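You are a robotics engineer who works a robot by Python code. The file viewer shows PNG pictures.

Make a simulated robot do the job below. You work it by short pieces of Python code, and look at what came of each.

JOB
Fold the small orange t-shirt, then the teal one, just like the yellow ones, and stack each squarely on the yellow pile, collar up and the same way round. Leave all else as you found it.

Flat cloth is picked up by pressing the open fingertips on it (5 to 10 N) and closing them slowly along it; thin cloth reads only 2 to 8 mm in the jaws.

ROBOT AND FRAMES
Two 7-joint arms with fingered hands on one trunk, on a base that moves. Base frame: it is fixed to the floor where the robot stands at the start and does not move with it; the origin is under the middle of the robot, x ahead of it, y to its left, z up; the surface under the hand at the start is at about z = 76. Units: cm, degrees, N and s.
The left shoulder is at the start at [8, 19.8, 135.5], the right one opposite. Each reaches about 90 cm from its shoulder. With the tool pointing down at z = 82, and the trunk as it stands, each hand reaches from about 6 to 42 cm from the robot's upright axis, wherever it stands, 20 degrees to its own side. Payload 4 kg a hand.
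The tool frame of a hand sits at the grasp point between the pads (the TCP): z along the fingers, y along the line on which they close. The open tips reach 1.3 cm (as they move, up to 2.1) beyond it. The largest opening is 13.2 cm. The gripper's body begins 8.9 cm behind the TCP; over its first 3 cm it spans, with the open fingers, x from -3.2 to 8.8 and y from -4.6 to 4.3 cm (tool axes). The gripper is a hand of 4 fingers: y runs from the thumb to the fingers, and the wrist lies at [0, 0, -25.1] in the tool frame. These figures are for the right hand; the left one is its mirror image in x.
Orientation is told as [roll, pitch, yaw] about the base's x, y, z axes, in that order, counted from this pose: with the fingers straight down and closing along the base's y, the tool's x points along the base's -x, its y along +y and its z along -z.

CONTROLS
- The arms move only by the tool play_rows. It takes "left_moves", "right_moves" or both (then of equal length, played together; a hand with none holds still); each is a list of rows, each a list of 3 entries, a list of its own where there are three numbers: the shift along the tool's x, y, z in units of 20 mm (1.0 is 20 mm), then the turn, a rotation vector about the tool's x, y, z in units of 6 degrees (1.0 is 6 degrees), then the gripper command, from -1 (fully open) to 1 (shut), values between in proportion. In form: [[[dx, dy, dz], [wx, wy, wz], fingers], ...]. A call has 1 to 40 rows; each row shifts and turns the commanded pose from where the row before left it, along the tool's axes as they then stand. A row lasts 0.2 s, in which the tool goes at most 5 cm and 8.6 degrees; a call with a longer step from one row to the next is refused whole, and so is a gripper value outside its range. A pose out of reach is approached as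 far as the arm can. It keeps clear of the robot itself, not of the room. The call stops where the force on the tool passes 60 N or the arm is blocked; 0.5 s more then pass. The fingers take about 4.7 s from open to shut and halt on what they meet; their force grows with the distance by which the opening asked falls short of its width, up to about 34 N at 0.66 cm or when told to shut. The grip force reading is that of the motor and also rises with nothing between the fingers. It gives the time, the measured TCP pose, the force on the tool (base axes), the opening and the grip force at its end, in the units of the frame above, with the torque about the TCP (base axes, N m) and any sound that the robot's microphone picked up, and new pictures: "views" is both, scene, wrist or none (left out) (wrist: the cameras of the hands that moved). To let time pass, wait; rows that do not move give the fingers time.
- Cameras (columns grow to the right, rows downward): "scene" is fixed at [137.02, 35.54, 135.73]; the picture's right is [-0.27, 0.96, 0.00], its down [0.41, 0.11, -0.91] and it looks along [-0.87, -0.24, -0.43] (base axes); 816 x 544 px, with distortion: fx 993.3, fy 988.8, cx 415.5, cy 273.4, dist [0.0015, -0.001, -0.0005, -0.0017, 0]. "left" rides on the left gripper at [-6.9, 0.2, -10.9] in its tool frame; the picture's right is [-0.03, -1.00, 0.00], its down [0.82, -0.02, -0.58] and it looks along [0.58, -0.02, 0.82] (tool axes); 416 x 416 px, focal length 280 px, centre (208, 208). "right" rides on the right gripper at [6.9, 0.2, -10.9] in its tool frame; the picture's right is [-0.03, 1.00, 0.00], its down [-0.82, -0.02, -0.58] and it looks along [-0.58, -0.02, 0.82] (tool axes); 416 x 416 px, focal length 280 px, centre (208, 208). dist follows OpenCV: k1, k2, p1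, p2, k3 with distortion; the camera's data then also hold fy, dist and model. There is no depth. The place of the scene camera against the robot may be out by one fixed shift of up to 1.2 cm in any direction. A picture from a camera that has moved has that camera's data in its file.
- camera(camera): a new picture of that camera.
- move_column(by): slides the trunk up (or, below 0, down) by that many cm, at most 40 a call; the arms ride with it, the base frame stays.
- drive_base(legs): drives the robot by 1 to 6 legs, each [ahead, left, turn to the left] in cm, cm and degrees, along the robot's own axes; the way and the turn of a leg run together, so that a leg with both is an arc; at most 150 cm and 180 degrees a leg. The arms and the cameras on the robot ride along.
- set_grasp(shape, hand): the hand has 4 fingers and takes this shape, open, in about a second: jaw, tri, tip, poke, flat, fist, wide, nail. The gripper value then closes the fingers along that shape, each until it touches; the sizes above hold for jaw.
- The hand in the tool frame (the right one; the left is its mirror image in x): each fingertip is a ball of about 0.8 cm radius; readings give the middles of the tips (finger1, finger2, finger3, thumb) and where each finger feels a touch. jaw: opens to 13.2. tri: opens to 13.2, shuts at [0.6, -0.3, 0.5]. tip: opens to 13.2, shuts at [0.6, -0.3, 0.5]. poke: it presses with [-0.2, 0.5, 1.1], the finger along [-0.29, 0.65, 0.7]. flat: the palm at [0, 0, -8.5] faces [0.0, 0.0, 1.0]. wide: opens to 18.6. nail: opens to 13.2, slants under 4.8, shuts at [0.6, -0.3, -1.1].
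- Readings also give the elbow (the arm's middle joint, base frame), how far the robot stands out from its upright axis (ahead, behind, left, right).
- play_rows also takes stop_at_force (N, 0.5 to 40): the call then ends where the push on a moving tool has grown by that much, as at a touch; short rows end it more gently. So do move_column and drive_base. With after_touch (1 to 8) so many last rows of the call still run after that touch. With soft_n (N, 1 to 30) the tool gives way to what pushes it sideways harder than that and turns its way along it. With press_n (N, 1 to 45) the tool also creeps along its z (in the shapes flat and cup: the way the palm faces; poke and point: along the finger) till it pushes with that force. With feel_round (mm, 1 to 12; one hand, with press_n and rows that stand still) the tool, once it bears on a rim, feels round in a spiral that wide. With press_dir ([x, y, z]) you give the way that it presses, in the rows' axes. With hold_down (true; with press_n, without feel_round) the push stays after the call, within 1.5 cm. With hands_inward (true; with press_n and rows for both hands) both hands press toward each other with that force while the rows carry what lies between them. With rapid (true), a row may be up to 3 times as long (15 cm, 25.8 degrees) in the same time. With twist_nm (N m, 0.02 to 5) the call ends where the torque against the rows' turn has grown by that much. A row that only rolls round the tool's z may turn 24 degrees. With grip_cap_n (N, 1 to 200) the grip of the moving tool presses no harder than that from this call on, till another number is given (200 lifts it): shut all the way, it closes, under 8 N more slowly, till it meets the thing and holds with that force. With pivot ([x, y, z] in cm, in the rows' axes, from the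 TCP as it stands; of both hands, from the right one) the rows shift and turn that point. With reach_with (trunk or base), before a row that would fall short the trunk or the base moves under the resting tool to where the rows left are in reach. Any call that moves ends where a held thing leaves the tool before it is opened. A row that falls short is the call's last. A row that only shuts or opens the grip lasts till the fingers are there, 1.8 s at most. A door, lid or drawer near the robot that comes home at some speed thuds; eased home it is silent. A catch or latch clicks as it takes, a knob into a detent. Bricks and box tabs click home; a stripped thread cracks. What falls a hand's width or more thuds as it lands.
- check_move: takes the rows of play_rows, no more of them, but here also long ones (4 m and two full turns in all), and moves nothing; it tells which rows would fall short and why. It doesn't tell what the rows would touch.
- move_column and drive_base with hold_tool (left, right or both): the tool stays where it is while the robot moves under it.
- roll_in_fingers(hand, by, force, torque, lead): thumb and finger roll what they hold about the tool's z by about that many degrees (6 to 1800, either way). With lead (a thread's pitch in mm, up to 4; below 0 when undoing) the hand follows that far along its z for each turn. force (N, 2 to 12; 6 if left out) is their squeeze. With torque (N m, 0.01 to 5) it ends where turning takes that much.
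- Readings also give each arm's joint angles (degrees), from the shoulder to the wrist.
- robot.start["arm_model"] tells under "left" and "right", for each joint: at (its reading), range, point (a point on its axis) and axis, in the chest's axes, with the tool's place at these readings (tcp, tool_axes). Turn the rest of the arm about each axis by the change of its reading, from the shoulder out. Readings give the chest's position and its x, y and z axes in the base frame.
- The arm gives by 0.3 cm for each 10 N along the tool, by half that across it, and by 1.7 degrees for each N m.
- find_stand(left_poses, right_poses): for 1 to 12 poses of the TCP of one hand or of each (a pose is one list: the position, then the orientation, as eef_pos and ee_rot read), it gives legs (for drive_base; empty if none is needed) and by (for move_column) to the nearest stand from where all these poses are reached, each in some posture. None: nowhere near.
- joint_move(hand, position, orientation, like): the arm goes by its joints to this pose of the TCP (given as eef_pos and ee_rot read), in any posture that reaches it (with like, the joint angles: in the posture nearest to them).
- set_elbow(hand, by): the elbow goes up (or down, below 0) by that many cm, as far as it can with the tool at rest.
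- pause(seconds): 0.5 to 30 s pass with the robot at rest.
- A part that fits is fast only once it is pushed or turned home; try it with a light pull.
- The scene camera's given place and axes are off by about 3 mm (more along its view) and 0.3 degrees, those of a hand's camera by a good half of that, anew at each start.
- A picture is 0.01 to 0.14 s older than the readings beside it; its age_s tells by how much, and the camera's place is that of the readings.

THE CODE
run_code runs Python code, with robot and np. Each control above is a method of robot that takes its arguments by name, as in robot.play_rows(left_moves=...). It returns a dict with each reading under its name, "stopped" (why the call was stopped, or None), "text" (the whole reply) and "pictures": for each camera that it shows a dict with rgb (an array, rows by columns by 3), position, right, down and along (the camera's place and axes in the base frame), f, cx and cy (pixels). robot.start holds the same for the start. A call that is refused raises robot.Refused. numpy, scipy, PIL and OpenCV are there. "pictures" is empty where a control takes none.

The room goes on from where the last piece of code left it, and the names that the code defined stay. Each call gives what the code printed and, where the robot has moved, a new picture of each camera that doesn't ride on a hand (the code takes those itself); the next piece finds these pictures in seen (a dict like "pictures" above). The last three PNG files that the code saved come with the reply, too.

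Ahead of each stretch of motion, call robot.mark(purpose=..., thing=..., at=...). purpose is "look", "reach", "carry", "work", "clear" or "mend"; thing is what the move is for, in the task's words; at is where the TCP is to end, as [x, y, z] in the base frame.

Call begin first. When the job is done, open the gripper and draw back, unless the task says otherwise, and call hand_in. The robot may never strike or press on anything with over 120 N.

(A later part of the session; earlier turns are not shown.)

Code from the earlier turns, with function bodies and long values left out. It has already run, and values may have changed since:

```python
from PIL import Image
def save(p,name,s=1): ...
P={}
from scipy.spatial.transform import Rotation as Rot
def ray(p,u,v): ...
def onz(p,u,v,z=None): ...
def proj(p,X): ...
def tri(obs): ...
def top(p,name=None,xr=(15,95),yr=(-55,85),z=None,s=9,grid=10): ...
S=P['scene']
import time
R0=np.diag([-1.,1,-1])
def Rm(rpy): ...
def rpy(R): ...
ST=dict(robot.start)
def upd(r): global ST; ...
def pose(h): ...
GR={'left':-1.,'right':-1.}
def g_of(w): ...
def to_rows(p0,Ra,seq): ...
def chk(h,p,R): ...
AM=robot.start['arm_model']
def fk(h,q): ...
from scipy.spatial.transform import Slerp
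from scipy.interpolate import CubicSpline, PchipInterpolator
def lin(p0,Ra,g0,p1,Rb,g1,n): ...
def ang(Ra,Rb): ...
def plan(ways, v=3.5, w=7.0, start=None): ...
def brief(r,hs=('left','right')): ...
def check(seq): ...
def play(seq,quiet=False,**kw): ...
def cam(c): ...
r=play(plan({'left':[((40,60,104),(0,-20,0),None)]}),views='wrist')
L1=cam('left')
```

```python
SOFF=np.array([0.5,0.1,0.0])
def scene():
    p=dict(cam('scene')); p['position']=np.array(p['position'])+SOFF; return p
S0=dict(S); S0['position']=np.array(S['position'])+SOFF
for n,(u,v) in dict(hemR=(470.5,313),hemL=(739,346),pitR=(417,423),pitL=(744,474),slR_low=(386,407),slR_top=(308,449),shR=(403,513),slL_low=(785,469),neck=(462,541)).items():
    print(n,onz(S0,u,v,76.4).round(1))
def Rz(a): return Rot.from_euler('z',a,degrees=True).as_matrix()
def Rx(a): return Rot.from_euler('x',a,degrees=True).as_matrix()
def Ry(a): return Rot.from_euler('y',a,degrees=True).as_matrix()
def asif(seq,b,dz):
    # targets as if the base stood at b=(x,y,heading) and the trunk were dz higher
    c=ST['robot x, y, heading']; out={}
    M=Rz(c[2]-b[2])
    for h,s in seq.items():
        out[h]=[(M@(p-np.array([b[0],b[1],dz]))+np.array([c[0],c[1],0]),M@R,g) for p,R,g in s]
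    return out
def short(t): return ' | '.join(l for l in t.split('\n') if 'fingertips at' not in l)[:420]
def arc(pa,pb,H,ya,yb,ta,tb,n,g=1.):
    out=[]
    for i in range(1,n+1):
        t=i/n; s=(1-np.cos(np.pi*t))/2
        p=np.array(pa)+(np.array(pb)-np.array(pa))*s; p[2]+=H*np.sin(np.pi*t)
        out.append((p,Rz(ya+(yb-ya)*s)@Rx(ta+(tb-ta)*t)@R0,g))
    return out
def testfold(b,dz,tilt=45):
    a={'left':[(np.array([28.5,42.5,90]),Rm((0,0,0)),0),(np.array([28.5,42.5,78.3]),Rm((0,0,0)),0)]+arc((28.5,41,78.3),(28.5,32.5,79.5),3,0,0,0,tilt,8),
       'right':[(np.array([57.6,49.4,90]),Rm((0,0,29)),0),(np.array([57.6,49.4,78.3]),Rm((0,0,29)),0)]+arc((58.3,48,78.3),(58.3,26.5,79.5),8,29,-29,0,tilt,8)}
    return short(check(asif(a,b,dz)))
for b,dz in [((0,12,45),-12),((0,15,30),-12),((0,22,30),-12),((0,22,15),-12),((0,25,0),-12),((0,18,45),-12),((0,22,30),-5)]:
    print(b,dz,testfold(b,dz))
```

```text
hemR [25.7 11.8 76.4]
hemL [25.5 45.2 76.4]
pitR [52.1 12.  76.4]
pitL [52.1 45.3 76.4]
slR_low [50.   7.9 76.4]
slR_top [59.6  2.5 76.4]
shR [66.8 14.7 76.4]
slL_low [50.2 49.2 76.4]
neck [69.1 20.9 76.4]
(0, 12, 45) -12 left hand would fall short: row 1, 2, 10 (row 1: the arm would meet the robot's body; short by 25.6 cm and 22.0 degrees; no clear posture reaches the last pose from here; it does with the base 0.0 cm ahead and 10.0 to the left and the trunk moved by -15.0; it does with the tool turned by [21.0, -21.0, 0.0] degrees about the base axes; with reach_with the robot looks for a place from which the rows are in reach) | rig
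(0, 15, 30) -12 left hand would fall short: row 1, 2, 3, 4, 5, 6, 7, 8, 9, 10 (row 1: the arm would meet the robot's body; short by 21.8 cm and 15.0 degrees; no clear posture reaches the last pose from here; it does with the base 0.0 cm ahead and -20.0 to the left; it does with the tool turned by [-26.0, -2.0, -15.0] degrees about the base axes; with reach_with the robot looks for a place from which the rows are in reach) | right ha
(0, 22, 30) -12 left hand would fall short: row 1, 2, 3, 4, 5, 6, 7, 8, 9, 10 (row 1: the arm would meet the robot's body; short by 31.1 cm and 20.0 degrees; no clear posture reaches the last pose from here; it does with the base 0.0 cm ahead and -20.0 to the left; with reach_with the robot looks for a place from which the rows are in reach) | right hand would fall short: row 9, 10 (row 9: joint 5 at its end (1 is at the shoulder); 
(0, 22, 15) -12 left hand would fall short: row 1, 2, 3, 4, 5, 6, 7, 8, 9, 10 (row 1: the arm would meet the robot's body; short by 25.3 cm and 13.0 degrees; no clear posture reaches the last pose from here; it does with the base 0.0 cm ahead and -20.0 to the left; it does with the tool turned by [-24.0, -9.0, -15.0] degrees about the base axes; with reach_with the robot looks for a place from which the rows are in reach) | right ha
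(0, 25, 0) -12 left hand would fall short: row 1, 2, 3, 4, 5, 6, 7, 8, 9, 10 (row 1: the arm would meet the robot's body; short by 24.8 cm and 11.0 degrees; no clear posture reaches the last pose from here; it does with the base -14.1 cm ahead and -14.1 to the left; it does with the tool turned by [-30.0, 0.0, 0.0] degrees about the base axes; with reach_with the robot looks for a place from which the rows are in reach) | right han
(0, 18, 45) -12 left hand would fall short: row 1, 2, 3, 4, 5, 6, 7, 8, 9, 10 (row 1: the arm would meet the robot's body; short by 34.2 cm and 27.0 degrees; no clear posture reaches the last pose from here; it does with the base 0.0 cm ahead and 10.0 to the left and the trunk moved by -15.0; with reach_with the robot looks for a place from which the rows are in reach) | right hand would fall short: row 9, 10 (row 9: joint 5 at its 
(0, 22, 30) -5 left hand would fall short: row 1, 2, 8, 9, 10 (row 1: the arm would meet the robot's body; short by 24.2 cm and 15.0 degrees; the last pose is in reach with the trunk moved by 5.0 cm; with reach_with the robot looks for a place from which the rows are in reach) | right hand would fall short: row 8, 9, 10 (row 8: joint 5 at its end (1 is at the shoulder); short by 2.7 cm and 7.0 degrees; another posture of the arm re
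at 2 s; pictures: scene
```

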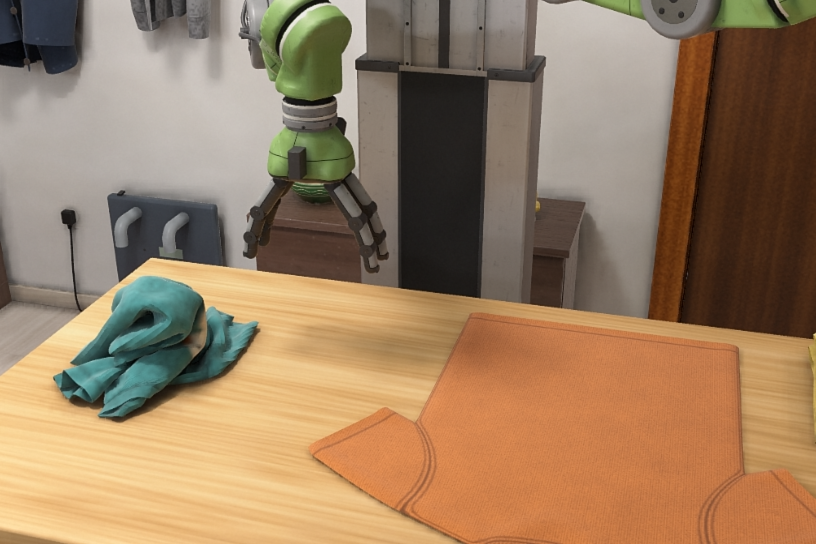

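```python
import re
def fails(t,h):
    m=re.search(h+r' hand would fall short: row ([\d, ]+) \((.*?);',t)
    return ([int(x) for x in m.group(1).split(',')],m.group(2)) if m else ([],'')
t0=time.time()
for dz in (5,0,-8,-15):
    print('dz',dz)
    for y in (50,35,20,5,-10):
        xs=[45,40,36,32,28,24,20]
        sq={'left':[(np.array([48,45,92-dz]),R0,0),(np.array([45,y,78.3-dz]),R0,0)]+[(np.array([x,y,78.3-dz]),R0,0) for x in xs]}
        sq['right']=[(np.array([35,-45,95.]),R0,0)]*len(sq['left'])
        t=check(sq); f,why=fails(t,'left')
        print('  y',y,'fail x',[([0,0]+xs)[i-1] for i in f],why)
print(time.time()-t0)
```

```text
dz 5
  y 50 fail x [] 
  y 35 fail x [] 
  y 20 fail x [] 
  y 5 fail x [] 
  y -10 fail x [20] row 9: joint 4, 7 at its end (1 is at the shoulder)
dz 0
  y 50 fail x [] 
  y 35 fail x [] 
  y 20 fail x [] 
  y 5 fail x [] 
  y -10 fail x [24, 20] row 8: joint 3, 7 at its end (1 is at the shoulder)
dz -8
  y 50 fail x [] 
  y 35 fail x [] 
  y 20 fail x [] 
  y 5 fail x [20] row 9: joint 2, 7 at its end (1 is at the shoulder)
  y -10 fail x [32, 28, 24, 20] row 6: joint 3, 7 at its end (1 is at the shoulder)
dz -15
  y 50 fail x [] 
  y 35 fail x [32, 28, 24, 20] row 6: the arm would meet the robot's body
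  y 20 fail x [] 
  y 5 fail x [28, 24, 20] row 7: joint 2, 7 at its end (1 is at the shoulder)
  y -10 fail x [36, 32, 28, 24, 20] row 5: joint 3, 7 at its end (1 is at the shoulder)
5.992161273956299
at 2 s; pictures: scene
```

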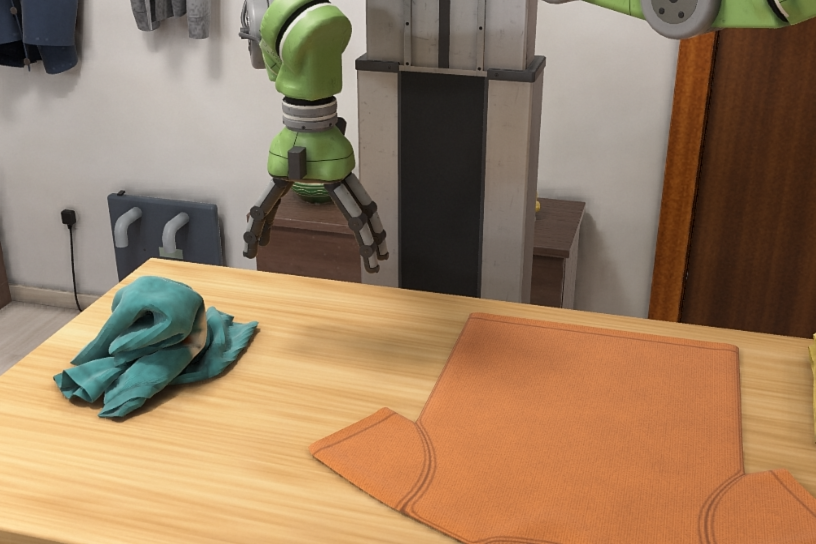

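```python
def foldseq(tilt_n=45,tilt_f=45,yn=0,yf=0):
    Fn,Ff=Rz(yn),Rz(yf)
    def fl(s,F): return [(p,R@F,g) for p,R,g in s]
    n=[(np.array([28.5,42.5,88]),Rm((0,0,0)),0),(np.array([28.5,42.5,78.3]),Rm((0,0,0)),0)]+arc((28.5,41,78.3),(28.5,32.5,79.5),3,0,0,0,tilt_n,8)
    f=[(np.array([57.6,49.4,86]),Rm((0,0,29)),0),(np.array([57.6,49.4,78.3]),Rm((0,0,29)),0)]+arc((58.3,48,78.3),(58.3,26.5,79.5),8,29,-29,0,tilt_f,8)
    return {'left':fl(n,Fn),'right':fl(f,Ff)}
for hd in (15,30,45):
  for yb in (10,16,22,28):
    for dz in (0,-5):
        t=check(asif(foldseq(),(0,yb,hd),dz))
        print(hd,yb,dz,'L',fails(t,'left'),'R',fails(t,'right'))
```

```text
15 10 0 L ([], '') R ([1, 2, 3, 4, 5, 6, 7, 8, 9, 10], 'row 1: the arm is stretched')
15 10 -5 L ([], '') R ([1, 2, 3, 4, 5, 6, 7, 8, 9, 10], 'row 1: the arm is stretched')
15 16 0 L ([10], 'row 10: joint 4, 7 at its end (1 is at the shoulder)') R ([1, 2, 3, 4, 5, 6, 7, 8, 9, 10], 'row 1: the arm is stretched')
15 16 -5 L ([1, 9, 10], "row 1: the arm would meet the robot's body") R ([1, 2, 3, 4, 7, 8, 9, 10], 'row 1: the arm is stretched')
15 22 0 L ([8, 9, 10], 'row 8: the arm would meet the other arm') R ([1, 2, 3, 6, 7, 8, 9, 10], 'row 1: the arm is stretched')
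15 22 -5 L ([1, 8, 9, 10], "row 1: the arm would meet the robot's body") R ([1, 2, 3, 8, 9, 10], 'row 1: the arm is stretched')
15 28 0 L ([7, 8, 9, 10], 'row 7: the arm would meet the other arm') R ([2, 7, 8, 9, 10], 'row 2: the arm is stretched')
15 28 -5 L ([1, 6, 7, 8, 9, 10], "row 1: the arm would meet the robot's body") R ([8, 9, 10], 'row 8: joint 5 at its end (1 is at the shoulder)')
30 10 0 L ([], '') R ([1, 2, 3, 4, 5, 6, 7, 8, 9, 10], 'row 1: the arm is stretched')
30 10 -5 L ([], '') R ([1, 2, 3, 8, 9, 10], 'row 1: the arm is stretched')
30 16 0 L ([9, 10], 'row 9: the arm would meet the other arm') R ([1, 2, 3, 7, 8, 9, 10], 'row 1: the arm is stretched')
30 16 -5 L ([9, 10], 'row 9: the arm would meet the other arm') R ([2, 8, 9, 10], 'row 2: the arm is stretched')
30 22 0 L ([8, 9, 10], 'row 8: the arm would meet the other arm') R ([2, 7, 8, 9, 10], 'row 2: the arm is stretched')
30 22 -5 L ([8, 9, 10], 'row 8: the arm would meet the other arm') R ([8, 9, 10], 'row 8: joint 5 at its end (1 is at the shoulder)')
30 28 0 L ([6, 7, 8, 9, 10], 'row 6: the arm would meet the other arm') R ([7, 8, 9, 10], 'row 7: joint 5 at its end (1 is at the shoulder)')
30 28 -5 L ([1, 2, 6, 7, 8, 9, 10], "row 1: the arm would meet the robot's body") R ([8, 9, 10], 'row 8: joint 5 at its end (1 is at the shoulder)')
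45 10 0 L ([9, 10], 'row 9: the arm would meet the other arm') R ([1, 2, 3, 7, 8, 9, 10], 'row 1: the arm is stretched')
45 10 -5 L ([10], 'row 10: the arm would meet the other arm') R ([2, 8, 9, 10], 'row 2: the arm is stretched')
45 16 0 L ([8, 9, 10], 'row 8: the arm would meet the other arm') R ([7, 8, 9, 10], 'row 7: joint 3, 5 at its end (1 is at the shoulder)')
45 16 -5 L ([8, 9, 10], 'row 8: the arm would meet the other arm') R ([8, 9, 10], 'row 8: joint 5 at its end (1 is at the shoulder)')
45 22 0 L ([7, 8, 9, 10], 'row 7: the arm would meet the other arm') R ([7, 8, 9, 10], 'row 7: joint 5 at its end (1 is at the shoulder)')
45 22 -5 L ([7, 8, 9, 10], 'row 7: the arm would meet the other arm') R ([8, 9, 10], 'row 8: joint 5 at its end (1 is at the shoulder)')
45 28 0 L ([5, 6, 7, 8, 9, 10], 'row 5: the arm would meet the other arm') R ([8, 9, 10], 'row 8: joint 5 at its end (1 is at the shoulder)')
45 28 -5 L ([1, 2, 5, 6, 7, 8, 9, 10], "row 1: the arm would meet the robot's body") R ([8, 9, 10], 'row 8: joint 5 at its end (1 is at the shoulder)')
at 2 s; pictures: scene
```

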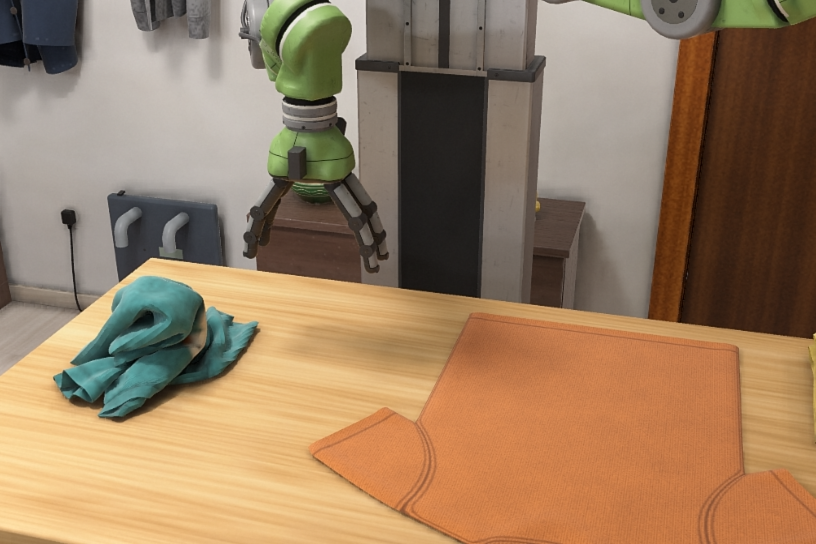

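```python
def onx(p,u,v,x):
    o,d=ray(p,u,v); return o+d*(x-o[0])/d[0]
for x in (-15,-10,-5,0,5,10):
    print(x,onx(S0,369,280,x).round(1),onx(S0,523,290,x).round(1),onx(S0,358,72,x).round(1),onx(S0,533,82,x).round(1))
Image.fromarray(S['rgb'][0:320,330:580]).resize((750,960),Image.LANCZOS).save('a.png')
from scipy.optimize import least_squares
def fkfast(h,q):
    m=AMN[h]; R=np.eye(3); t=np.zeros(3); pts=[]; axs=[]
    for i in range(7):
        a=m['axis'][i]; c=m['point'][i]
        pts.append(R@c+t); axs.append(R@a)
        th=np.radians(q[i]-m['at'][i]); K=m['K'][i]
        Ri=np.eye(3)+np.sin(th)*K+(1-np.cos(th))*K@K
        t=R@(c-Ri@c)+t; R=R@Ri
    return R@m['tcp']+t, R@m['T'], np.array(pts), np.array(axs)
AMN={}
for h in AM:
    ax=np.array(AM[h]['axis']); ax/=np.linalg.norm(ax,axis=1)[:,None]
    U,_,Vt=np.linalg.svd(np.array(AM[h]['tool_axes']).T)
    AMN[h]=dict(axis=ax,point=np.array(AM[h]['point']),at=np.array(AM[h]['at']),tcp=np.array(AM[h]['tcp']),T=U@Vt,K=[np.array([[0,-a[2],a[1]],[a[2],0,-a[0]],[-a[1],a[0],0]]) for a in ax],lo=np.array(AM[h]['range'])[:,0],hi=np.array(AM[h]['range'])[:,1])
def ik(h,p,R,q0,it=60):
    q=np.array(q0,float); m=AMN[h]
    for k in range(it):
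        pp,RR,pts,axs=fkfast(h,q)
        e=np.r_[p-pp,Rot.from_matrix(R@RR.T).as_rotvec()*25]
        if np.linalg.norm(e)<0.02: break
        J=np.vstack([np.cross(axs,pp-pts).T,axs.T*25])
        free=np.ones(7)
        for _ in range(3):
            Jf=J*free; dq=np.degrees(Jf.T@np.linalg.solve(Jf@Jf.T+4*np.eye(6),e))
            bad=((q>=m['hi']-2)&(dq>0))|((q<=m['lo']+2)&(dq<0))
            if not bad.any(): break
            free[bad]=0
        dq*=min(1,12/(np.abs(dq).max()+1e-9))
        q=np.clip(q+dq,m['lo']+2,m['hi']-2)
    return q,np.linalg.norm(e)
for h in AM:
    q=np.array(ST[h+'_joint angles']); print(h,fkfast(h,q)[0]+ST['chest position'],ST[h+'_eef_pos'])
    for yaw in (0,180):
      for q5,q6 in [(60,-120),(-60,120),(120,120),(-120,-120)]:
        qq,e=ik(h,np.array([48,20*(1 if h=='left' else -1),-50.]),Rm((0,0,yaw)),[0,0,40,50,q5,q6,0],200)
        print('  yaw',yaw,qq.round(0),round(e,2))
```

```text
-15 [-15.  -15.5  58.9] [-15.   12.3  60.5] [-15.  -16.6  96.6] [-15.   12.2  96.9]
-10 [-10.  -13.9  61.4] [-10.   13.1  63. ] [-10.  -14.9  97.8] [-10.   12.9  98.2]
-5 [ -5.  -12.2  63.9] [-5.  13.8 65.5] [ -5.  -13.2  99.1] [-5.  13.7 99.4]
0 [  0.  -10.5  66.4] [ 0.  14.6 67.9] [  0.  -11.5 100.4] [  0.   14.5 100.7]
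5 [ 5.  -8.8 69. ] [ 5.  15.3 70.4] [  5.   -9.8 101.7] [  5.   15.3 102. ]
10 [10.  -7.2 71.5] [10.  16.1 72.9] [ 10.   -8.1 103. ] [ 10.   16.  103.3]
left [ 39.87150165  60.07134407 104.21617205] [39.95, 60.09, 103.96]
  yaw 0 [   0.  -19.   66.   48.   40. -118.  130.] 0.0
  yaw 0 [  40.   16.  -18.  117. -162.  162. -155.] 41.23
  yaw 0 [   0.  -19.   67.   48.  140.  118. -130.] 0.0
  yaw 0 [   0.   23.  -23.  110.   56. -143.  146.] 0.0
  yaw 180 [   0.   -9.   42.   71.   48. -131.  -43.] 0.0
  yaw 180 [  17.  -32.   93.    4. -162.   63.   38.] 15.54
  yaw 180 [  0.  -9.  42.  71. 133. 131.  42.] 0.0
  yaw 180 [   0.  -13.   51.   63.   45. -127.  -46.] 0.02
right [38.64650288 -3.68774656 89.05639735] [38.67, -3.7, 88.96]
  yaw 0 [   0.   -9.   42.   71.   48. -131.  -43.] 0.0
  yaw 0 [  16.  -32.   93.    4. -162.   63.   38.] 15.57
  yaw 0 [  0.  -9.  42.  71. 132. 131.  42.] 0.0
  yaw 0 [   0.  -13.   51.   63.   45. -127.  -45.] 0.02
  yaw 180 [   0.  -19.   67.   48.   40. -118.  130.] 0.0
  yaw 180 [  40.   15.  -17.  116. -162.  162. -155.] 41.25
  yaw 180 [   0.  -19.   67.   48.  140.  118. -130.] 0.0
  yaw 180 [   0.   24.  -24.  111.   56. -143.  146.] 0.0
at 2 s; pictures: a.png
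```

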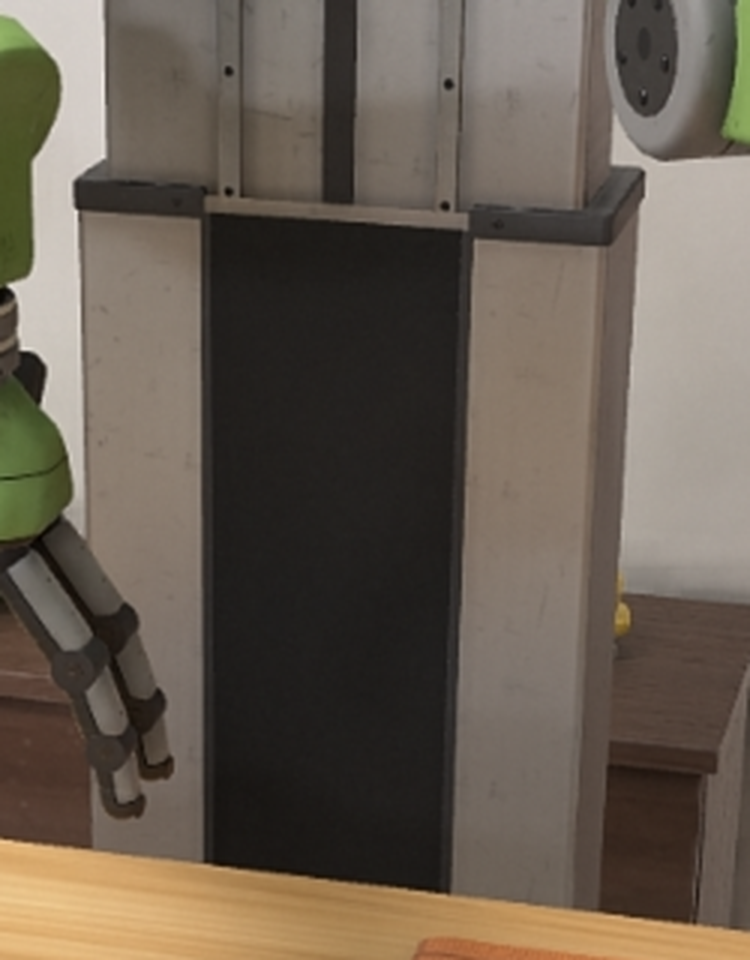

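```python
def shoulder(b,h,dz): 
    return np.array([b[0],b[1],135.5+dz])+Rz(b[2])@np.array([8,19.8 if h=='left' else -19.8,0])
def segd(a,b,c,d):
    t=np.linspace(0,1,12)[:,None]; A=a+(b-a)*t; C=c+(d-c)*t
    def pd(Pp,u,v):
        w=v-u; s=np.clip((Pp-u)@w/(w@w),0,1); return np.linalg.norm(Pp-u-s[:,None]*w,axis=1).min()
    return min(pd(A,c,d),pd(C,a,b))
def score(sq,b,dz):
    cl=99;far=0;near=99;q1m=0
    for i in range(len(sq['left'])):
        W={};E={}
        for h in sq:
            p,R,g=sq[h][i]; w=p-25.1*R[:,2]; s=shoulder(b,h,dz); d=np.linalg.norm(w-s); far=max(far,d); near=min(near,d)
            u=(w-s)[:2]; r=np.linalg.norm(u); u/=r
            W[h]=w[:2]; E[h]=s[:2]-u*max(0,(42-r)*0.7)
            q1m=max(q1m,abs((np.degrees(np.arctan2(u[1],u[0]))-b[2]+180)%360-180))
        cl=min(cl,segd(E['left'],W['left'],E['right'],W['right']))
    # column corners
    cx=max((Rz(b[2])@np.array([x,y,0]))[0] for x in(-8,-25) for y in(-14,14))+b[0]
    return cl,far,near,q1m,cx
for tn,tf in [(45,45),(35,45),(30,35)]:
    sq=foldseq(tn,tf); sq={h:[s[i] for i in (1,3,5,7,9)] for h,s in sq.items()}
    res=[]
    for bx in (0,4,8,12):
      for hd in (0,15,30,45):
        for yb in range(0,28,3):
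          for dz in (0,-4,-8):
            cl,far,near,q1m,cx=score(sq,(bx,yb,hd),dz)
            res.append((min(cl-11,62.5-far,(near-33)/2),bx,yb,hd,dz,cl,far,near,q1m,cx))
    res.sort(reverse=True); print(tn,tf)
    for x in res[:6]: print('  ',np.round(x,1))
    for x in [x for x in res if x[3]==0][:2]: print('  h0',np.round(x,1))
```

```text
45 45
   [ 0.5 12.   9.  45.  -4.  13.8 62.  36.3 74.2 16.2]
   [ 0.5 12.  12.  45.   0.  11.5 61.6 39.  79.2 16.2]
   [ 0.5 12.  12.  45.  -4.  11.5 59.6 36.  79.2 16.2]
   [ 0.4  8.   9.  45.  -8.  12.4 62.1 36.6 70.7 12.2]
   [ 0.2 12.   9.  45.  -8.  13.8 60.2 33.5 74.2 16.2]
   [ 0.2 12.  12.  45.  -8.  11.5 57.8 33.3 79.2 16.2]
  h0 [-2.7 12.  24.   0.  -4.   8.4 65.2 29.  73.7  4. ]
  h0 [-3.5  8.  24.   0.  -8.   7.9 66.  27.1 66.7  0. ]
35 45
   [ 1.5  8.  12.  45.  -8.  13.4 59.7 36.  70.2 12.2]
   [ 1.4 12.  12.  45.  -4.  14.6 59.6 35.8 73.6 16.2]
   [ 1.   8.  12.  45.  -4.  13.4 61.5 38.6 70.2 12.2]
   [ 0.9 12.  12.  45.   0.  14.6 61.6 38.8 73.6 16.2]
   [ 0.9 12.  15.  45.   0.  11.9 59.4 38.1 78.7 16.2]
   [ 0.9 12.  15.  45.  -4.  11.9 57.4 35.1 78.7 16.2]
  h0 [-1.7 12.  27.   0.  -4.   9.7 63.1 29.5 73.5  4. ]
  h0 [-2.5 12.  27.   0.   0.   9.7 65.  33.1 73.5  4. ]
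30 35
   [ 2.6 12.  15.  45.   0.  13.6 59.4 38.2 75.6 16.2]
   [ 1.5  8.  15.  45.  -4.  12.5 59.3 38.1 72.  12.2]
   [ 1.5  8.  12.  45.  -8.  14.6 59.7 35.9 67.1 12.2]
   [ 1.4  8.  15.  45.  -8.  12.5 57.5 35.7 72.  12.2]
   [ 1.3 12.  12.  45.  -4.  15.9 59.6 35.5 70.2 16.2]
   [ 1.2  8.  15.  45.   0.  12.5 61.3 40.7 72.  12.2]
  h0 [-1.9 12.  27.   0.  -4.  10.7 63.1 29.3 72.4  4. ]
  h0 [-2.5 12.  27.   0.   0.  10.7 65.  32.9 72.4  4. ]
at 2 s; pictures: none, as the robot has not moved
```

```python
def flap_path(F0,F1,Htop,ya,yb,tilt,side,n,flip=0,g=1.):
    # F0,F1: fingertip middle at start/end; side=+1 flap comes from +y
    out=[]; F0=np.array(F0,float);F1=np.array(F1,float)
    for i in range(1,n+1):
        t=i/n; s=0.75*(1-np.cos(np.pi*t))/2+0.25*t
        F=F0+(F1-F0)*s; F[2]+=Htop*np.sin(np.pi*t)
        R=Rz(ya+(yb-ya)*s)@Rx(side*tilt*t)@R0@Rz(flip)
        out.append((F-0.5*R[:,2],R,g))
    return out
YC=28.55
def sidefold(side,near,far,tn=40,tf=40,fn=0,ff=0,n=8):
    m=lambda x,d,z: np.array([x,YC+side*d,z])
    N=[(m(28.6,13.85,86),R0@Rz(fn),0),(m(28.6,13.85,78.3),R0@Rz(fn),0)]+flap_path(m(28.6,12.35,77.2),m(28.6,4.8,78.8),2.3,0,0,tn,side,n,fn)
    Rf=Rz(side*29)@R0@Rz(ff)
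    Fq=[(m(57.6,20.9,86),Rf,0),(m(57.6,20.9,78.3),Rf,0)]+flap_path(m(58.4,19.4,77.2),m(58.2,-1.8,78.8),8,side*29,-side*29,tf,side,n,ff)
    return {near:N,far:Fq}
for side,tn,tf in [(-1,40,40),(1,25,35),(1,30,40)]:
    sq=sidefold(side,'right','left',tn,tf); sq={h:[s[i] for i in (1,3,5,7,9)] for h,s in sq.items()}
    res=[]
    for bx in (0,4,8,12):
      for hd in (-30,-45):
        for yb in range(34,66,2):
          for dz in (0,-4,-8):
            cl,far,near,q1m,cx=score(sq,(bx,yb,hd),dz)
            res.append((min(cl-11,62.5-far,(near-33)/2),bx,yb,hd,dz,cl,far,near,q1m,cx))
    res.sort(reverse=True); print(side,tn,tf)
    for x in res[:6]: print('  ',np.round(x,1))
    for x in [x for x in res if x[3]==-30][:3]: print('  h30',np.round(x,1))
print(onz(L1,314,338,0),onz(L1,314,320,6),onz(L1,310,290,18))
```

```text
-1 40 40
   [  2.   12.   46.  -45.   -4.   14.   60.4  36.9  74.1  16.2]
   [  1.6   8.   46.  -45.   -8.   12.6  60.5  37.1  70.6  12.2]
   [  1.4  12.   44.  -45.    0.   12.4  60.8  39.2  77.5  16.2]
   [  1.4  12.   44.  -45.   -4.   12.4  58.8  36.3  77.5  16.2]
   [  0.6  12.   48.  -45.   -4.   15.3  61.9  36.9  70.4  16.2]
   [  0.6  12.   46.  -45.   -8.   14.   58.6  34.1  74.1  16.2]
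  h30 [  0.3  12.   40.  -30.   -4.   12.1  60.7  33.6  77.5  12.1]
  h30 [  0.3  12.   42.  -30.   -4.   13.5  62.2  33.5  74.7  12.1]
  h30 [  0.1   8.   40.  -30.   -8.   11.1  61.   33.2  72.2   8.1]
1 25 35
   [  3.2   4.   50.  -45.   -8.   14.2  59.1  39.7  65.1   8.2]
   [  3.2  12.   48.  -45.    0.   14.3  58.8  39.3  74.4  16.2]
   [  3.    8.   50.  -45.   -4.   15.   59.4  39.1  67.6  12.2]
   [  2.4   8.   48.  -45.   -4.   13.4  57.9  39.2  70.9  12.2]
   [  2.3   8.   48.  -45.    0.   13.4  60.2  42.   70.9  12.2]
   [  2.3  12.   50.  -45.    0.   16.1  60.2  39.2  70.8  16.2]
  h30 [  2.   12.   44.  -30.    0.   14.3  60.3  36.9  75.   12.1]
  h30 [  1.6   4.   44.  -30.   -8.   12.8  59.6  36.2  65.3   4.1]
  h30 [  1.6   8.   44.  -30.   -4.   13.5  59.7  36.1  69.7   8.1]
1 30 40
   [  2.4   8.   48.  -45.   -4.   13.4  59.5  39.3  70.9  12.2]
   [  2.   12.   48.  -45.    0.   14.3  60.5  39.4  74.4  16.2]
   [  1.9   4.   50.  -45.   -8.   14.2  60.6  39.9  65.1   8.2]
   [  1.9   8.   48.  -45.   -8.   13.4  57.4  36.7  70.9  12.2]
   [  1.8   8.   52.  -45.   -8.   16.1  60.5  36.7  64.2  12.2]
   [  1.8   8.   50.  -45.   -8.   15.   58.9  36.6  67.6  12.2]
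  h30 [  1.5  12.   42.  -30.    0.   12.5  60.5  37.5  77.8  12.1]
  h30 [  1.5   4.   44.  -30.   -8.   12.8  61.   36.4  65.3   4.1]
  h30 [  1.3   8.   44.  -30.   -4.   13.5  61.2  36.3  69.7   8.1]
[-5.50842113e+01  4.03799814e+00 -1.42108547e-14] [-40.21072184   8.16498524   6.        ] [-17.37525178  17.15458869  18.        ]
at 2 s; pictures: none, as the robot has not moved
```

```python
def both(b,dz,tn2=25,tf2=38,tn1=40,tf1=40):
    a=sidefold(-1,'right','left',tn1,tf1,0,180,n=6); c=sidefold(1,'right','left',tn2,tf2,0,180,n=6)
    up=lambda s:(s[-1][0]+np.array([0,0,7]),s[-1][1],0)
    sq={'left':[(np.array([62,36,95.]),Rm((0,0,-125)),0)]+a['left']+[up(a['left'])]+c['left'],
        'right':[(np.array([31,14,89.]),Rm((0,0,-20)),0)]+a['right']+[up(a['right'])]+c['right']}
    return check(asif(sq,b,dz))
for b,dz in [((10,46,-45),-5),((10,46,-45),-3),((8,46,-45),-7),((12,46,-45),-3),((10,47,-45),-6)]:
    t=both(b,dz); print(b,dz,'L',fails(t,'left'),'R',fails(t,'right'))
print(t)
```

```text
(10, 46, -45) -5 L ([], '') R ([], '')
(10, 46, -45) -3 L ([], '') R ([], '')
(8, 46, -45) -7 L ([], '') R ([], '')
(12, 46, -45) -3 L ([], '') R ([], '')
(10, 47, -45) -6 L ([], '') R ([], '')
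every row is in reach
left fingertips at the last pose, as now bent (base frame): [[48.4, 13.0, 80.3], [51.8, 14.0, 80.3], [48.6, 25.2, 89.4], [45.2, 24.2, 89.4]]
right fingertips at the last pose, as now bent (base frame): [[16.8, 6.4, 87.9], [19.4, 9.0, 88.0], [28.8, -0.5, 81.7], [26.3, -3.1, 81.7]]
at 2 s; pictures: scene
```

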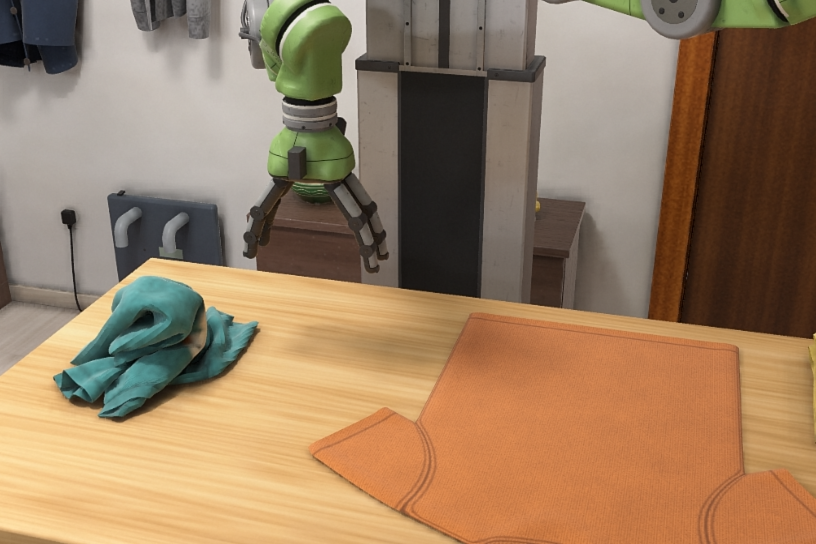

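```python
def leg_to(b):
    c=ST['robot x, y, heading']; th=(b[2]-c[2]+180)%360-180
    d=Rz(-c[2]-th/2)@np.array([b[0]-c[0],b[1]-c[1],0]); k=np.sinc(np.radians(th/2)/np.pi)
    return [float(d[0]/k),float(d[1]/k),float(th)]
robot.mark(purpose='reach',thing='orange t-shirt',at=[28.6,14.7,78.5])
lg=leg_to((10,46,-45)); print(lg)
r=upd(robot.drive_base(legs=[lg])); brief(r); print(r['robot x, y, heading'],r['chest position'],r['chest axes'])
if not r['stopped']:
    r=upd(robot.move_column(by=-4)); brief(r); print(r['chest position'])
pl=cam('left');pr=cam('right')
top(pl,'a.png',z=76.4); top(pr,'b.png',z=76.4)
```

```text
[-8.888529012048892, 47.86299102765933, -44.80000000000001]
t 5.8 stopped: None
  left [80.04, 61.95, 103.94] [0.0, -20.0, -44.1] F [-1.1, 0.3, 0.2] w 13.2 gf 0.1 q [59.9, 2.2, 68.4, 47.4, 69.0, -135.9, 88.1] el [46.0, 60.1, 116.5]
  right [34.71, 17.15, 88.95] [-0.1, 0.1, -44.2] F [-0.3, 1.8, 2.9] w 13.2 gf 0.0 q [-27.6, -26.7, 58.5, 76.3, 127.2, 138.5, 64.7] el [5.6, 25.7, 108.1]
[9.55, 46.6, -44.3] [9.82, 46.74, 135.47] [[0.7174, -0.6967, -0.0014], [0.6967, 0.7174, -0.002], [0.0025, 0.0005, 1.0]]
t 6.9 stopped: None
  left [79.97, 61.95, 100.03] [0.1, -20.0, -44.1] F [-1.4, 0.8, -0.9] w 13.2 gf 0.1 q [60.0, 2.2, 68.2, 47.6, 68.9, -135.8, 87.9] el [45.99, 60.1, 112.6]
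  right [34.66, 17.1, 84.97] [-0.1, 0.1, -44.2] F [1.1, 0.9, 1.8] w 13.2 gf 0.2 q [-27.5, -26.5, 58.0, 76.5, 127.3, 138.3, 64.8] el [5.7, 25.7, 104.1]
[9.71, 46.7, 131.6]
at 7 s; pictures: scene, a.png, b.png
```

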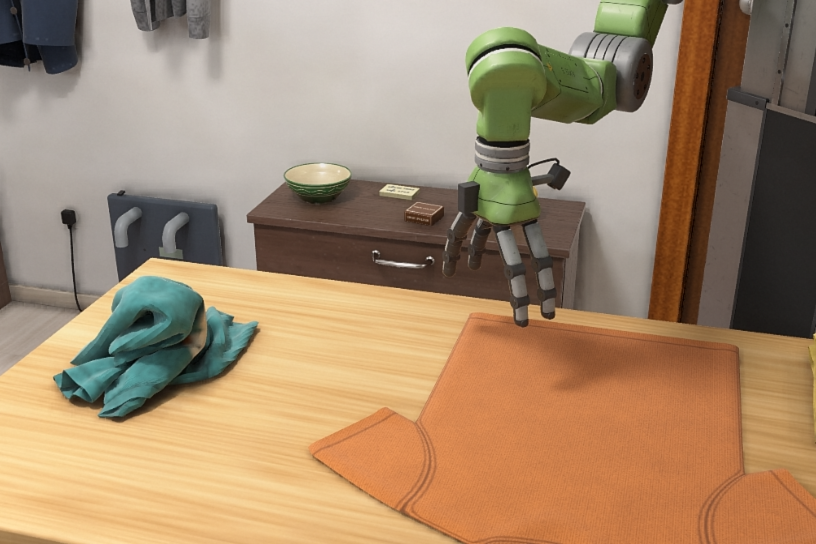

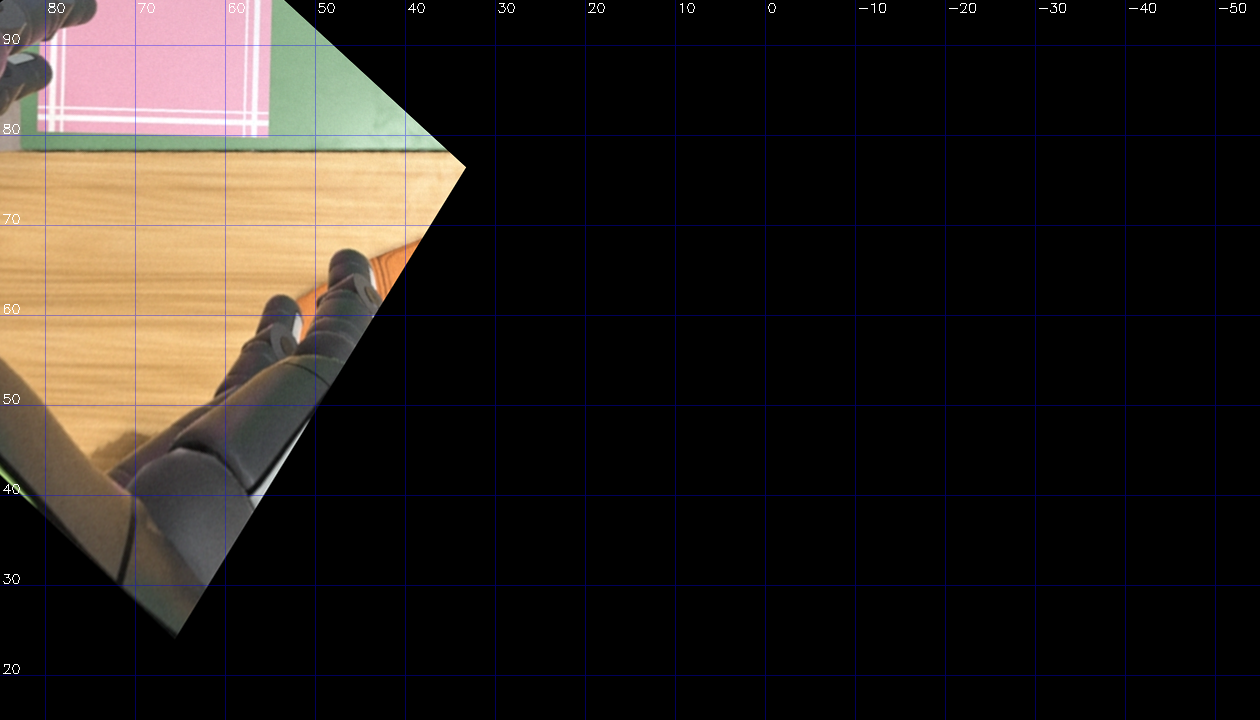

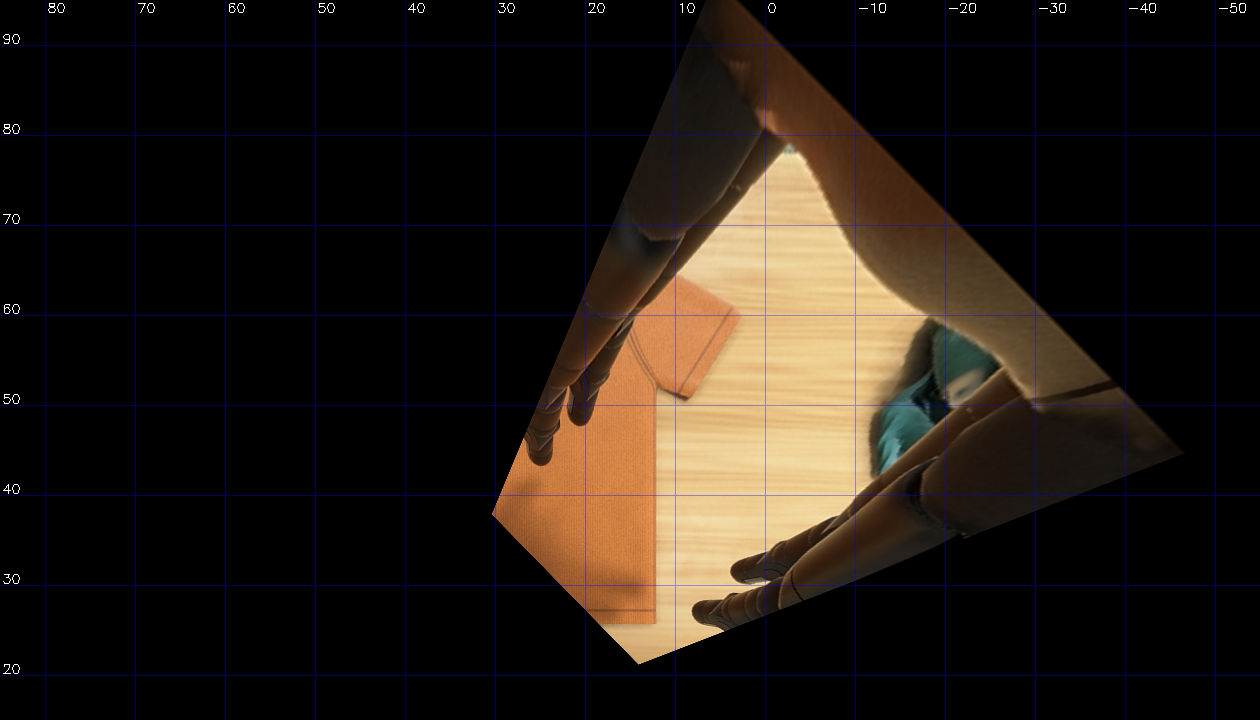

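```python
def curve(h,wps,n,g=None,start=None,gfrac=(0,1),ease=0.35):
    p0,Ra=pose(h) if start is None else start[:2]; g0=GR[h] if start is None else start[2]
    Ps=[p0];Rs=[Ra]
    for p,R in wps:
        Ps.append(Ps[-1] if p is None else np.array(p,float)); Rs.append(Rs[-1] if R is None else (np.array(R) if np.ndim(R)==2 else Rm(R)))
    d=np.r_[0,np.cumsum([max(np.linalg.norm(Ps[i+1]-Ps[i])/4.5,ang(Rs[i],Rs[i+1])/8,1e-3) for i in range(len(Ps)-1)])]; d/=d[-1]
    f=PchipInterpolator(d,np.array(Ps)); sl=Slerp(d,Rot.from_matrix(Rs)); out=[]
    g=g0 if g is None else g
    for i in range(1,n+1):
        t=i/n; s=min(1,(1-ease)*t+ease*(1-np.cos(np.pi*t))/2)
        out.append((f(s),sl(s).as_matrix(),g0+(g-g0)*np.clip((t-gfrac[0])/(gfrac[1]-gfrac[0]),0,1)))
    return out
def steps(seq):
    o={}
    for h,s in seq.items():
        rw=to_rows(*pose(h),s); o[h]=(round(max(np.linalg.norm(r[0]) for r in rw)*2,2),round(max(np.linalg.norm(r[1]) for r in rw)*6,2),len(rw))
    return o
def go(spec,nmin=1,dry=False,**kw):
    # spec: {hand:(waypoints,g)}; finds the fewest rows that keep the steps in bounds
    vmax=kw.pop('vmax',4.6); wmax=kw.pop('wmax',8.3); gfrac=kw.pop('gfrac',(0,1))
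    n=max([nmin]+[int(np.ceil(abs(s[1]-GR[h])/2*4.7/0.2/(gfrac[1]-gfrac[0]))) for h,s in spec.items() if s[1] is not None])
    while True:
        seq={h:curve(h,s[0],n,s[1],gfrac=gfrac) for h,s in spec.items()}; st=steps(seq)
        if all(a<=vmax and b<=wmax for a,b,_ in st.values()): break
        n+=1
    t=check(seq)
    if dry or 'every row' not in t:
        print('rows',n,t); return seq if dry else None
    return play(seq,**kw)
robot.mark(purpose='reach',thing='orange t-shirt, right side',at=[28.6,14.9,78.5])
r=go({'left':([((66,32,92),(0,-8,-130)),((57.9,8.0,81.5),(0,0,151))],g_of(3.5)),'right':([((28.7,14.9,81.5),(0,0,0))],g_of(3.0))})
if r:
    print(r['left_fingertips'],r['right_fingertips'])
    pl=cam('left');pr=cam('right'); save(pl,'a.png',2); save(pr,'b.png',2)
```

```text
t 12.5 stopped: None
  left [57.88, 7.85, 81.54] [0.0, 0.2, 151.1] F [-0.2, 0.0, 0.4] w 3.48 gf 0.0 q [-14.6, 33.9, 16.5, 41.6, 36.5, -112.1, -23.6] el [41.8, 34.2, 109.3]
  right [28.65, 14.83, 81.44] [-0.1, 0.2, 0.0] F [0.1, 0.3, 1.0] w 2.82 gf 0.1 q [-20.5, -39.8, 62.2, 79.1, 134.8, 126.9, 21.3] el [0.5, 27.4, 104.1]
[[-1.75, 2.51, 0.49], [1.74, 2.46, 0.45], [1.8, -2.41, 0.48], [-1.84, -2.58, 0.66]] [[1.79, 2.21, 0.47], [-1.81, 2.17, 0.42], [-1.81, -2.16, 0.56], [1.8, -2.24, 0.6]]
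at 13 s; pictures: scene, a.png, b.png
```

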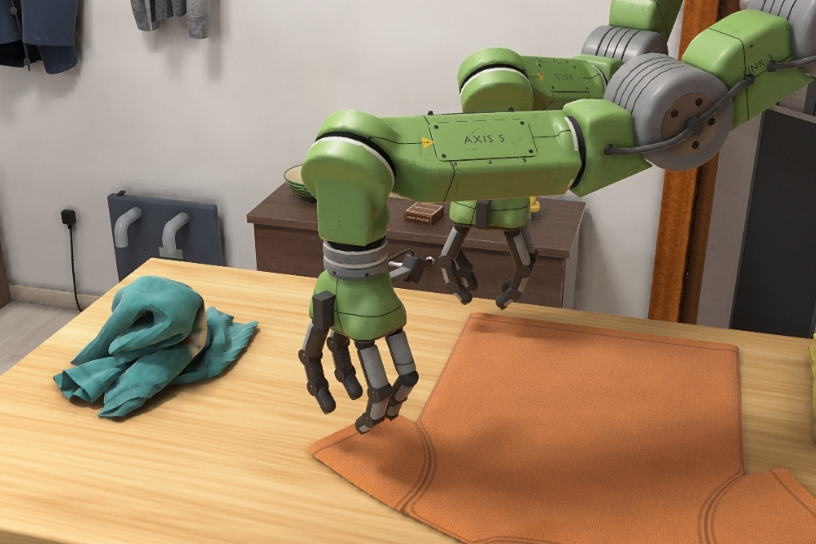

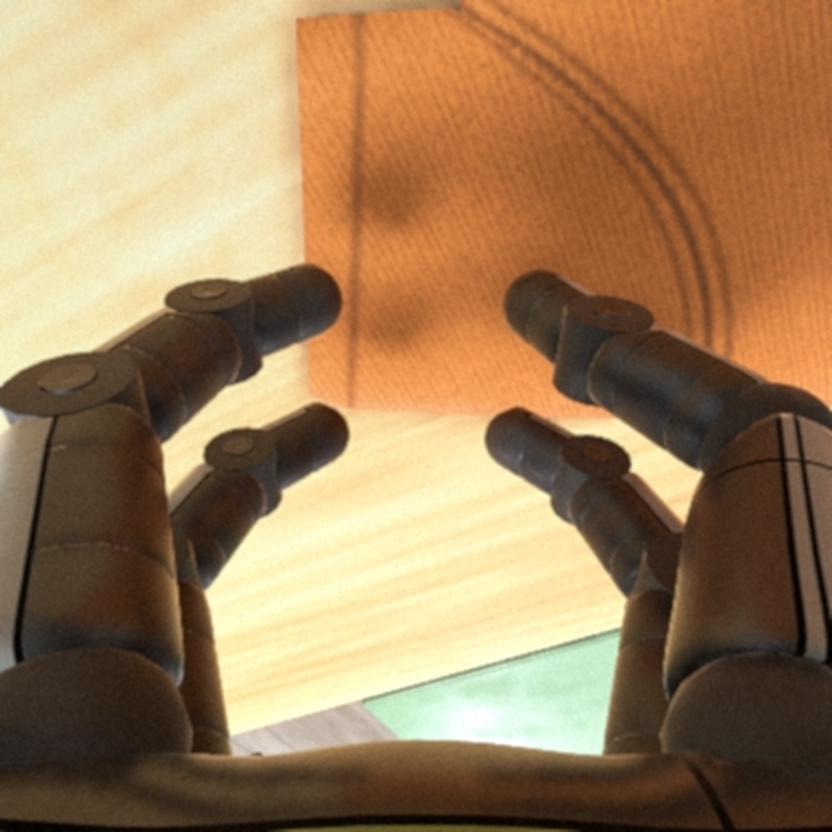

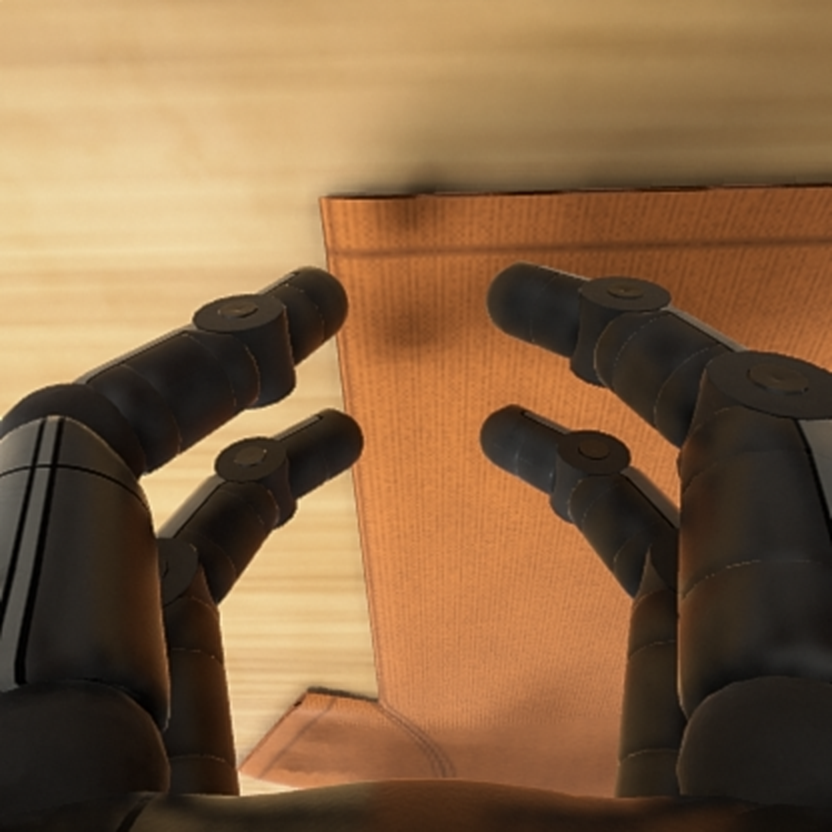

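```python
print('hem',tri([(pr,160.5,98.5),(S0,470.5,313)]),onz(pr,160.5,98.5,76.4),onz(pr,170,180,76.4),'pit',onz(pr,190,350,76.4))
print('D',tri([(pl,148.5,9.5),(pr,154,345)]),onz(pl,148.5,9.5,76.4),'E',onz(pl,155.5,201.5,76.4),'pit',onz(pl,231,4.5,76.4),tri([(pl,231,4.5),(pr,190,350)]))
def tips(h):
    p,R=pose(h); return np.array(ST[h+'_fingertips'])@R.T+p
print(tips('left').round(1),tips('right').round(1))
```

```text
hem (array([25.80203233, 12.06145381, 76.42018797]), [0.19440002510598473, 0.1944000251059863]) [25.77731947 12.25403949 76.4       ] [30.89919262 12.24382669 76.4       ] pit [52.04121705 12.22170072 76.4       ]
D (array([50.48876684,  8.53255087, 76.64960136]), [0.010096157115539873, 0.010096157115541779]) [50.46795205  8.48381897 76.4       ] E [59.65914405  2.75502088 76.4       ] pit [52.06868158 11.97339558 76.4       ] (array([52.0849912 , 12.09633644, 76.36057822]), [0.12116879741073515, 0.12116879741073466])
[[55.1  6.5 81. ]
 [58.2  4.9 81.1]
 [60.6  9.1 81.1]
 [57.5 11.  80.9]] [[26.9 17.  81. ]
 [30.5 17.  81. ]
 [30.5 12.7 80.9]
 [26.8 12.6 80.9]]
at 13 s; pictures: none, as the robot has not moved
```

```python
def pinch(inw,press=7,still=4,step=0.4,wend=0.5,**kw):
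    # inw: {hand: world direction in which the hand shifts while closing (so the finger on that side stands still), or None}
    seq={}; W={h:ST[h+'_gripper_width'] for h in inw}; n=int(np.ceil(max(W.values())/step))
    for h,d in inw.items():
        p,R=pose(h); s=[(p,R,GR[h])]*still; w0=W[h]; nh=max(1,min(n,int(w0/0.35)))
        for i in range(1,n+1):
            w=w0*max(0,1-i/nh); sh=(w0-max(w,wend))/2*(np.zeros(3) if d is None else np.array(d,float))
            s.append((p+sh,R,g_of(w)))
        s+= [(s[-1][0],R,1.0)]*2
        seq[h]=s
    return play(seq,press_n=press,**kw)
robot.mark(purpose='reach',thing='orange t-shirt, right side',at=[28.7,14.95,77.8])
r=go({'left':([((57.75,7.75,78.0),(0,0,148.5))],None),'right':([((28.7,14.98,78.0),(0,0,0))],None)},nmin=3)
r=pinch({'left':(0.52,0.85,0),'right':(0,1,0)})
print(r['text'])
pl=cam('left');pr=cam('right'); save(pl,'a.png',2); save(pr,'b.png',2)
```

```text
t 13.7 stopped: None
  left [57.68, 7.84, 78.03] [-0.1, -0.1, 148.4] F [-0.6, -0.3, 0.7] w 3.48 gf 0.2 q [-14.7, 37.8, 10.2, 37.4, 32.2, -103.2, -30.4] el [42.0, 33.7, 109.3]
  right [28.69, 15.07, 78.05] [0.1, -0.3, -0.1] F [1.7, 0.4, 2.6] w 2.82 gf 0.0 q [-20.6, -37.1, 55.9, 78.4, 139.5, 119.5, 25.9] el [0.3, 27.5, 103.0]
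t 16.9 stopped: None
  left [58.45, 8.91, 77.31] [0.1, 0.1, 148.5] F [-3.1, -2.1, 7.8] w 1.26 gf 33.5 q [-13.4, 36.6, 10.2, 38.2, 31.8, -102.2, -32.2] el [42.3, 34.4, 108.8]
  right [28.72, 16.18, 77.22] [0.0, -0.4, -0.1] F [0.4, -2.2, 6.8] w 1.38 gf 34.4 q [-22.7, -36.9, 54.1, 78.8, 140.4, 117.7, 29.0] el [-0.1, 27.5, 102.8]
t: 16.9
left_eef_pos: [58.45, 8.91, 77.31]
left_ee_rot: [0.1, 0.1, 148.5]
left_wrist_force: [-3.1, -2.1, 7.8]
left_mean force: [-3.19, -2.16, 6.92]
left_wrist_torque: [0.16, -0.37, 0.18]
left_gripper_width: 1.26
left_gripper_force: 33.5
left_shape: jaw
left_fingertips: [[-1.81, 0.8, 0.09], [1.77, 0.8, 0.21], [1.86, -0.79, 0.29], [-1.83, -0.79, 0.21]]
left_joint angles: [-13.4, 36.6, 10.2, 38.2, 31.8, -102.2, -32.2]
left_elbow: [42.3, 34.4, 108.8]
right_eef_pos: [28.72, 16.18, 77.22]
right_ee_rot: [0.0, -0.4, -0.1]
right_wrist_force: [0.4, -2.2, 6.8]
right_mean force: [0.45, -2.2, 6.71]
right_wrist_torque: [-0.27, 0.06, -0.16]
right_gripper_width: 1.38
right_gripper_force: 34.4
right_shape: jaw
right_fingertips: [[1.85, 0.75, 0.08], [-1.76, 0.72, 0.2], [-1.78, -0.72, 0.25], [1.79, -0.8, 0.14]]
right_joint angles: [-22.7, -36.9, 54.1, 78.8, 140.4, 117.7, 29.0]
right_elbow: [-0.1, 27.5, 102.8]
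left joints allow a turn about the tool's z of: [140.0, -210.0]
right joints allow a turn about the tool's z of: [150.0, -210.0]
trunk travel left (down, up): [-72.4, 11.6]
robot x, y, heading: [9.55, 46.61, -44.3]
stands out: [68.0, 28.0, 28.0, 31.0]
chest position: [9.51, 46.54, 131.16]
chest axes: [[0.7174, -0.6967, -0.0008], [0.6967, 0.7174, 0.0007], [0.0001, -0.0011, 1.0]]
at 17 s; pictures: scene, a.png, b.png
```

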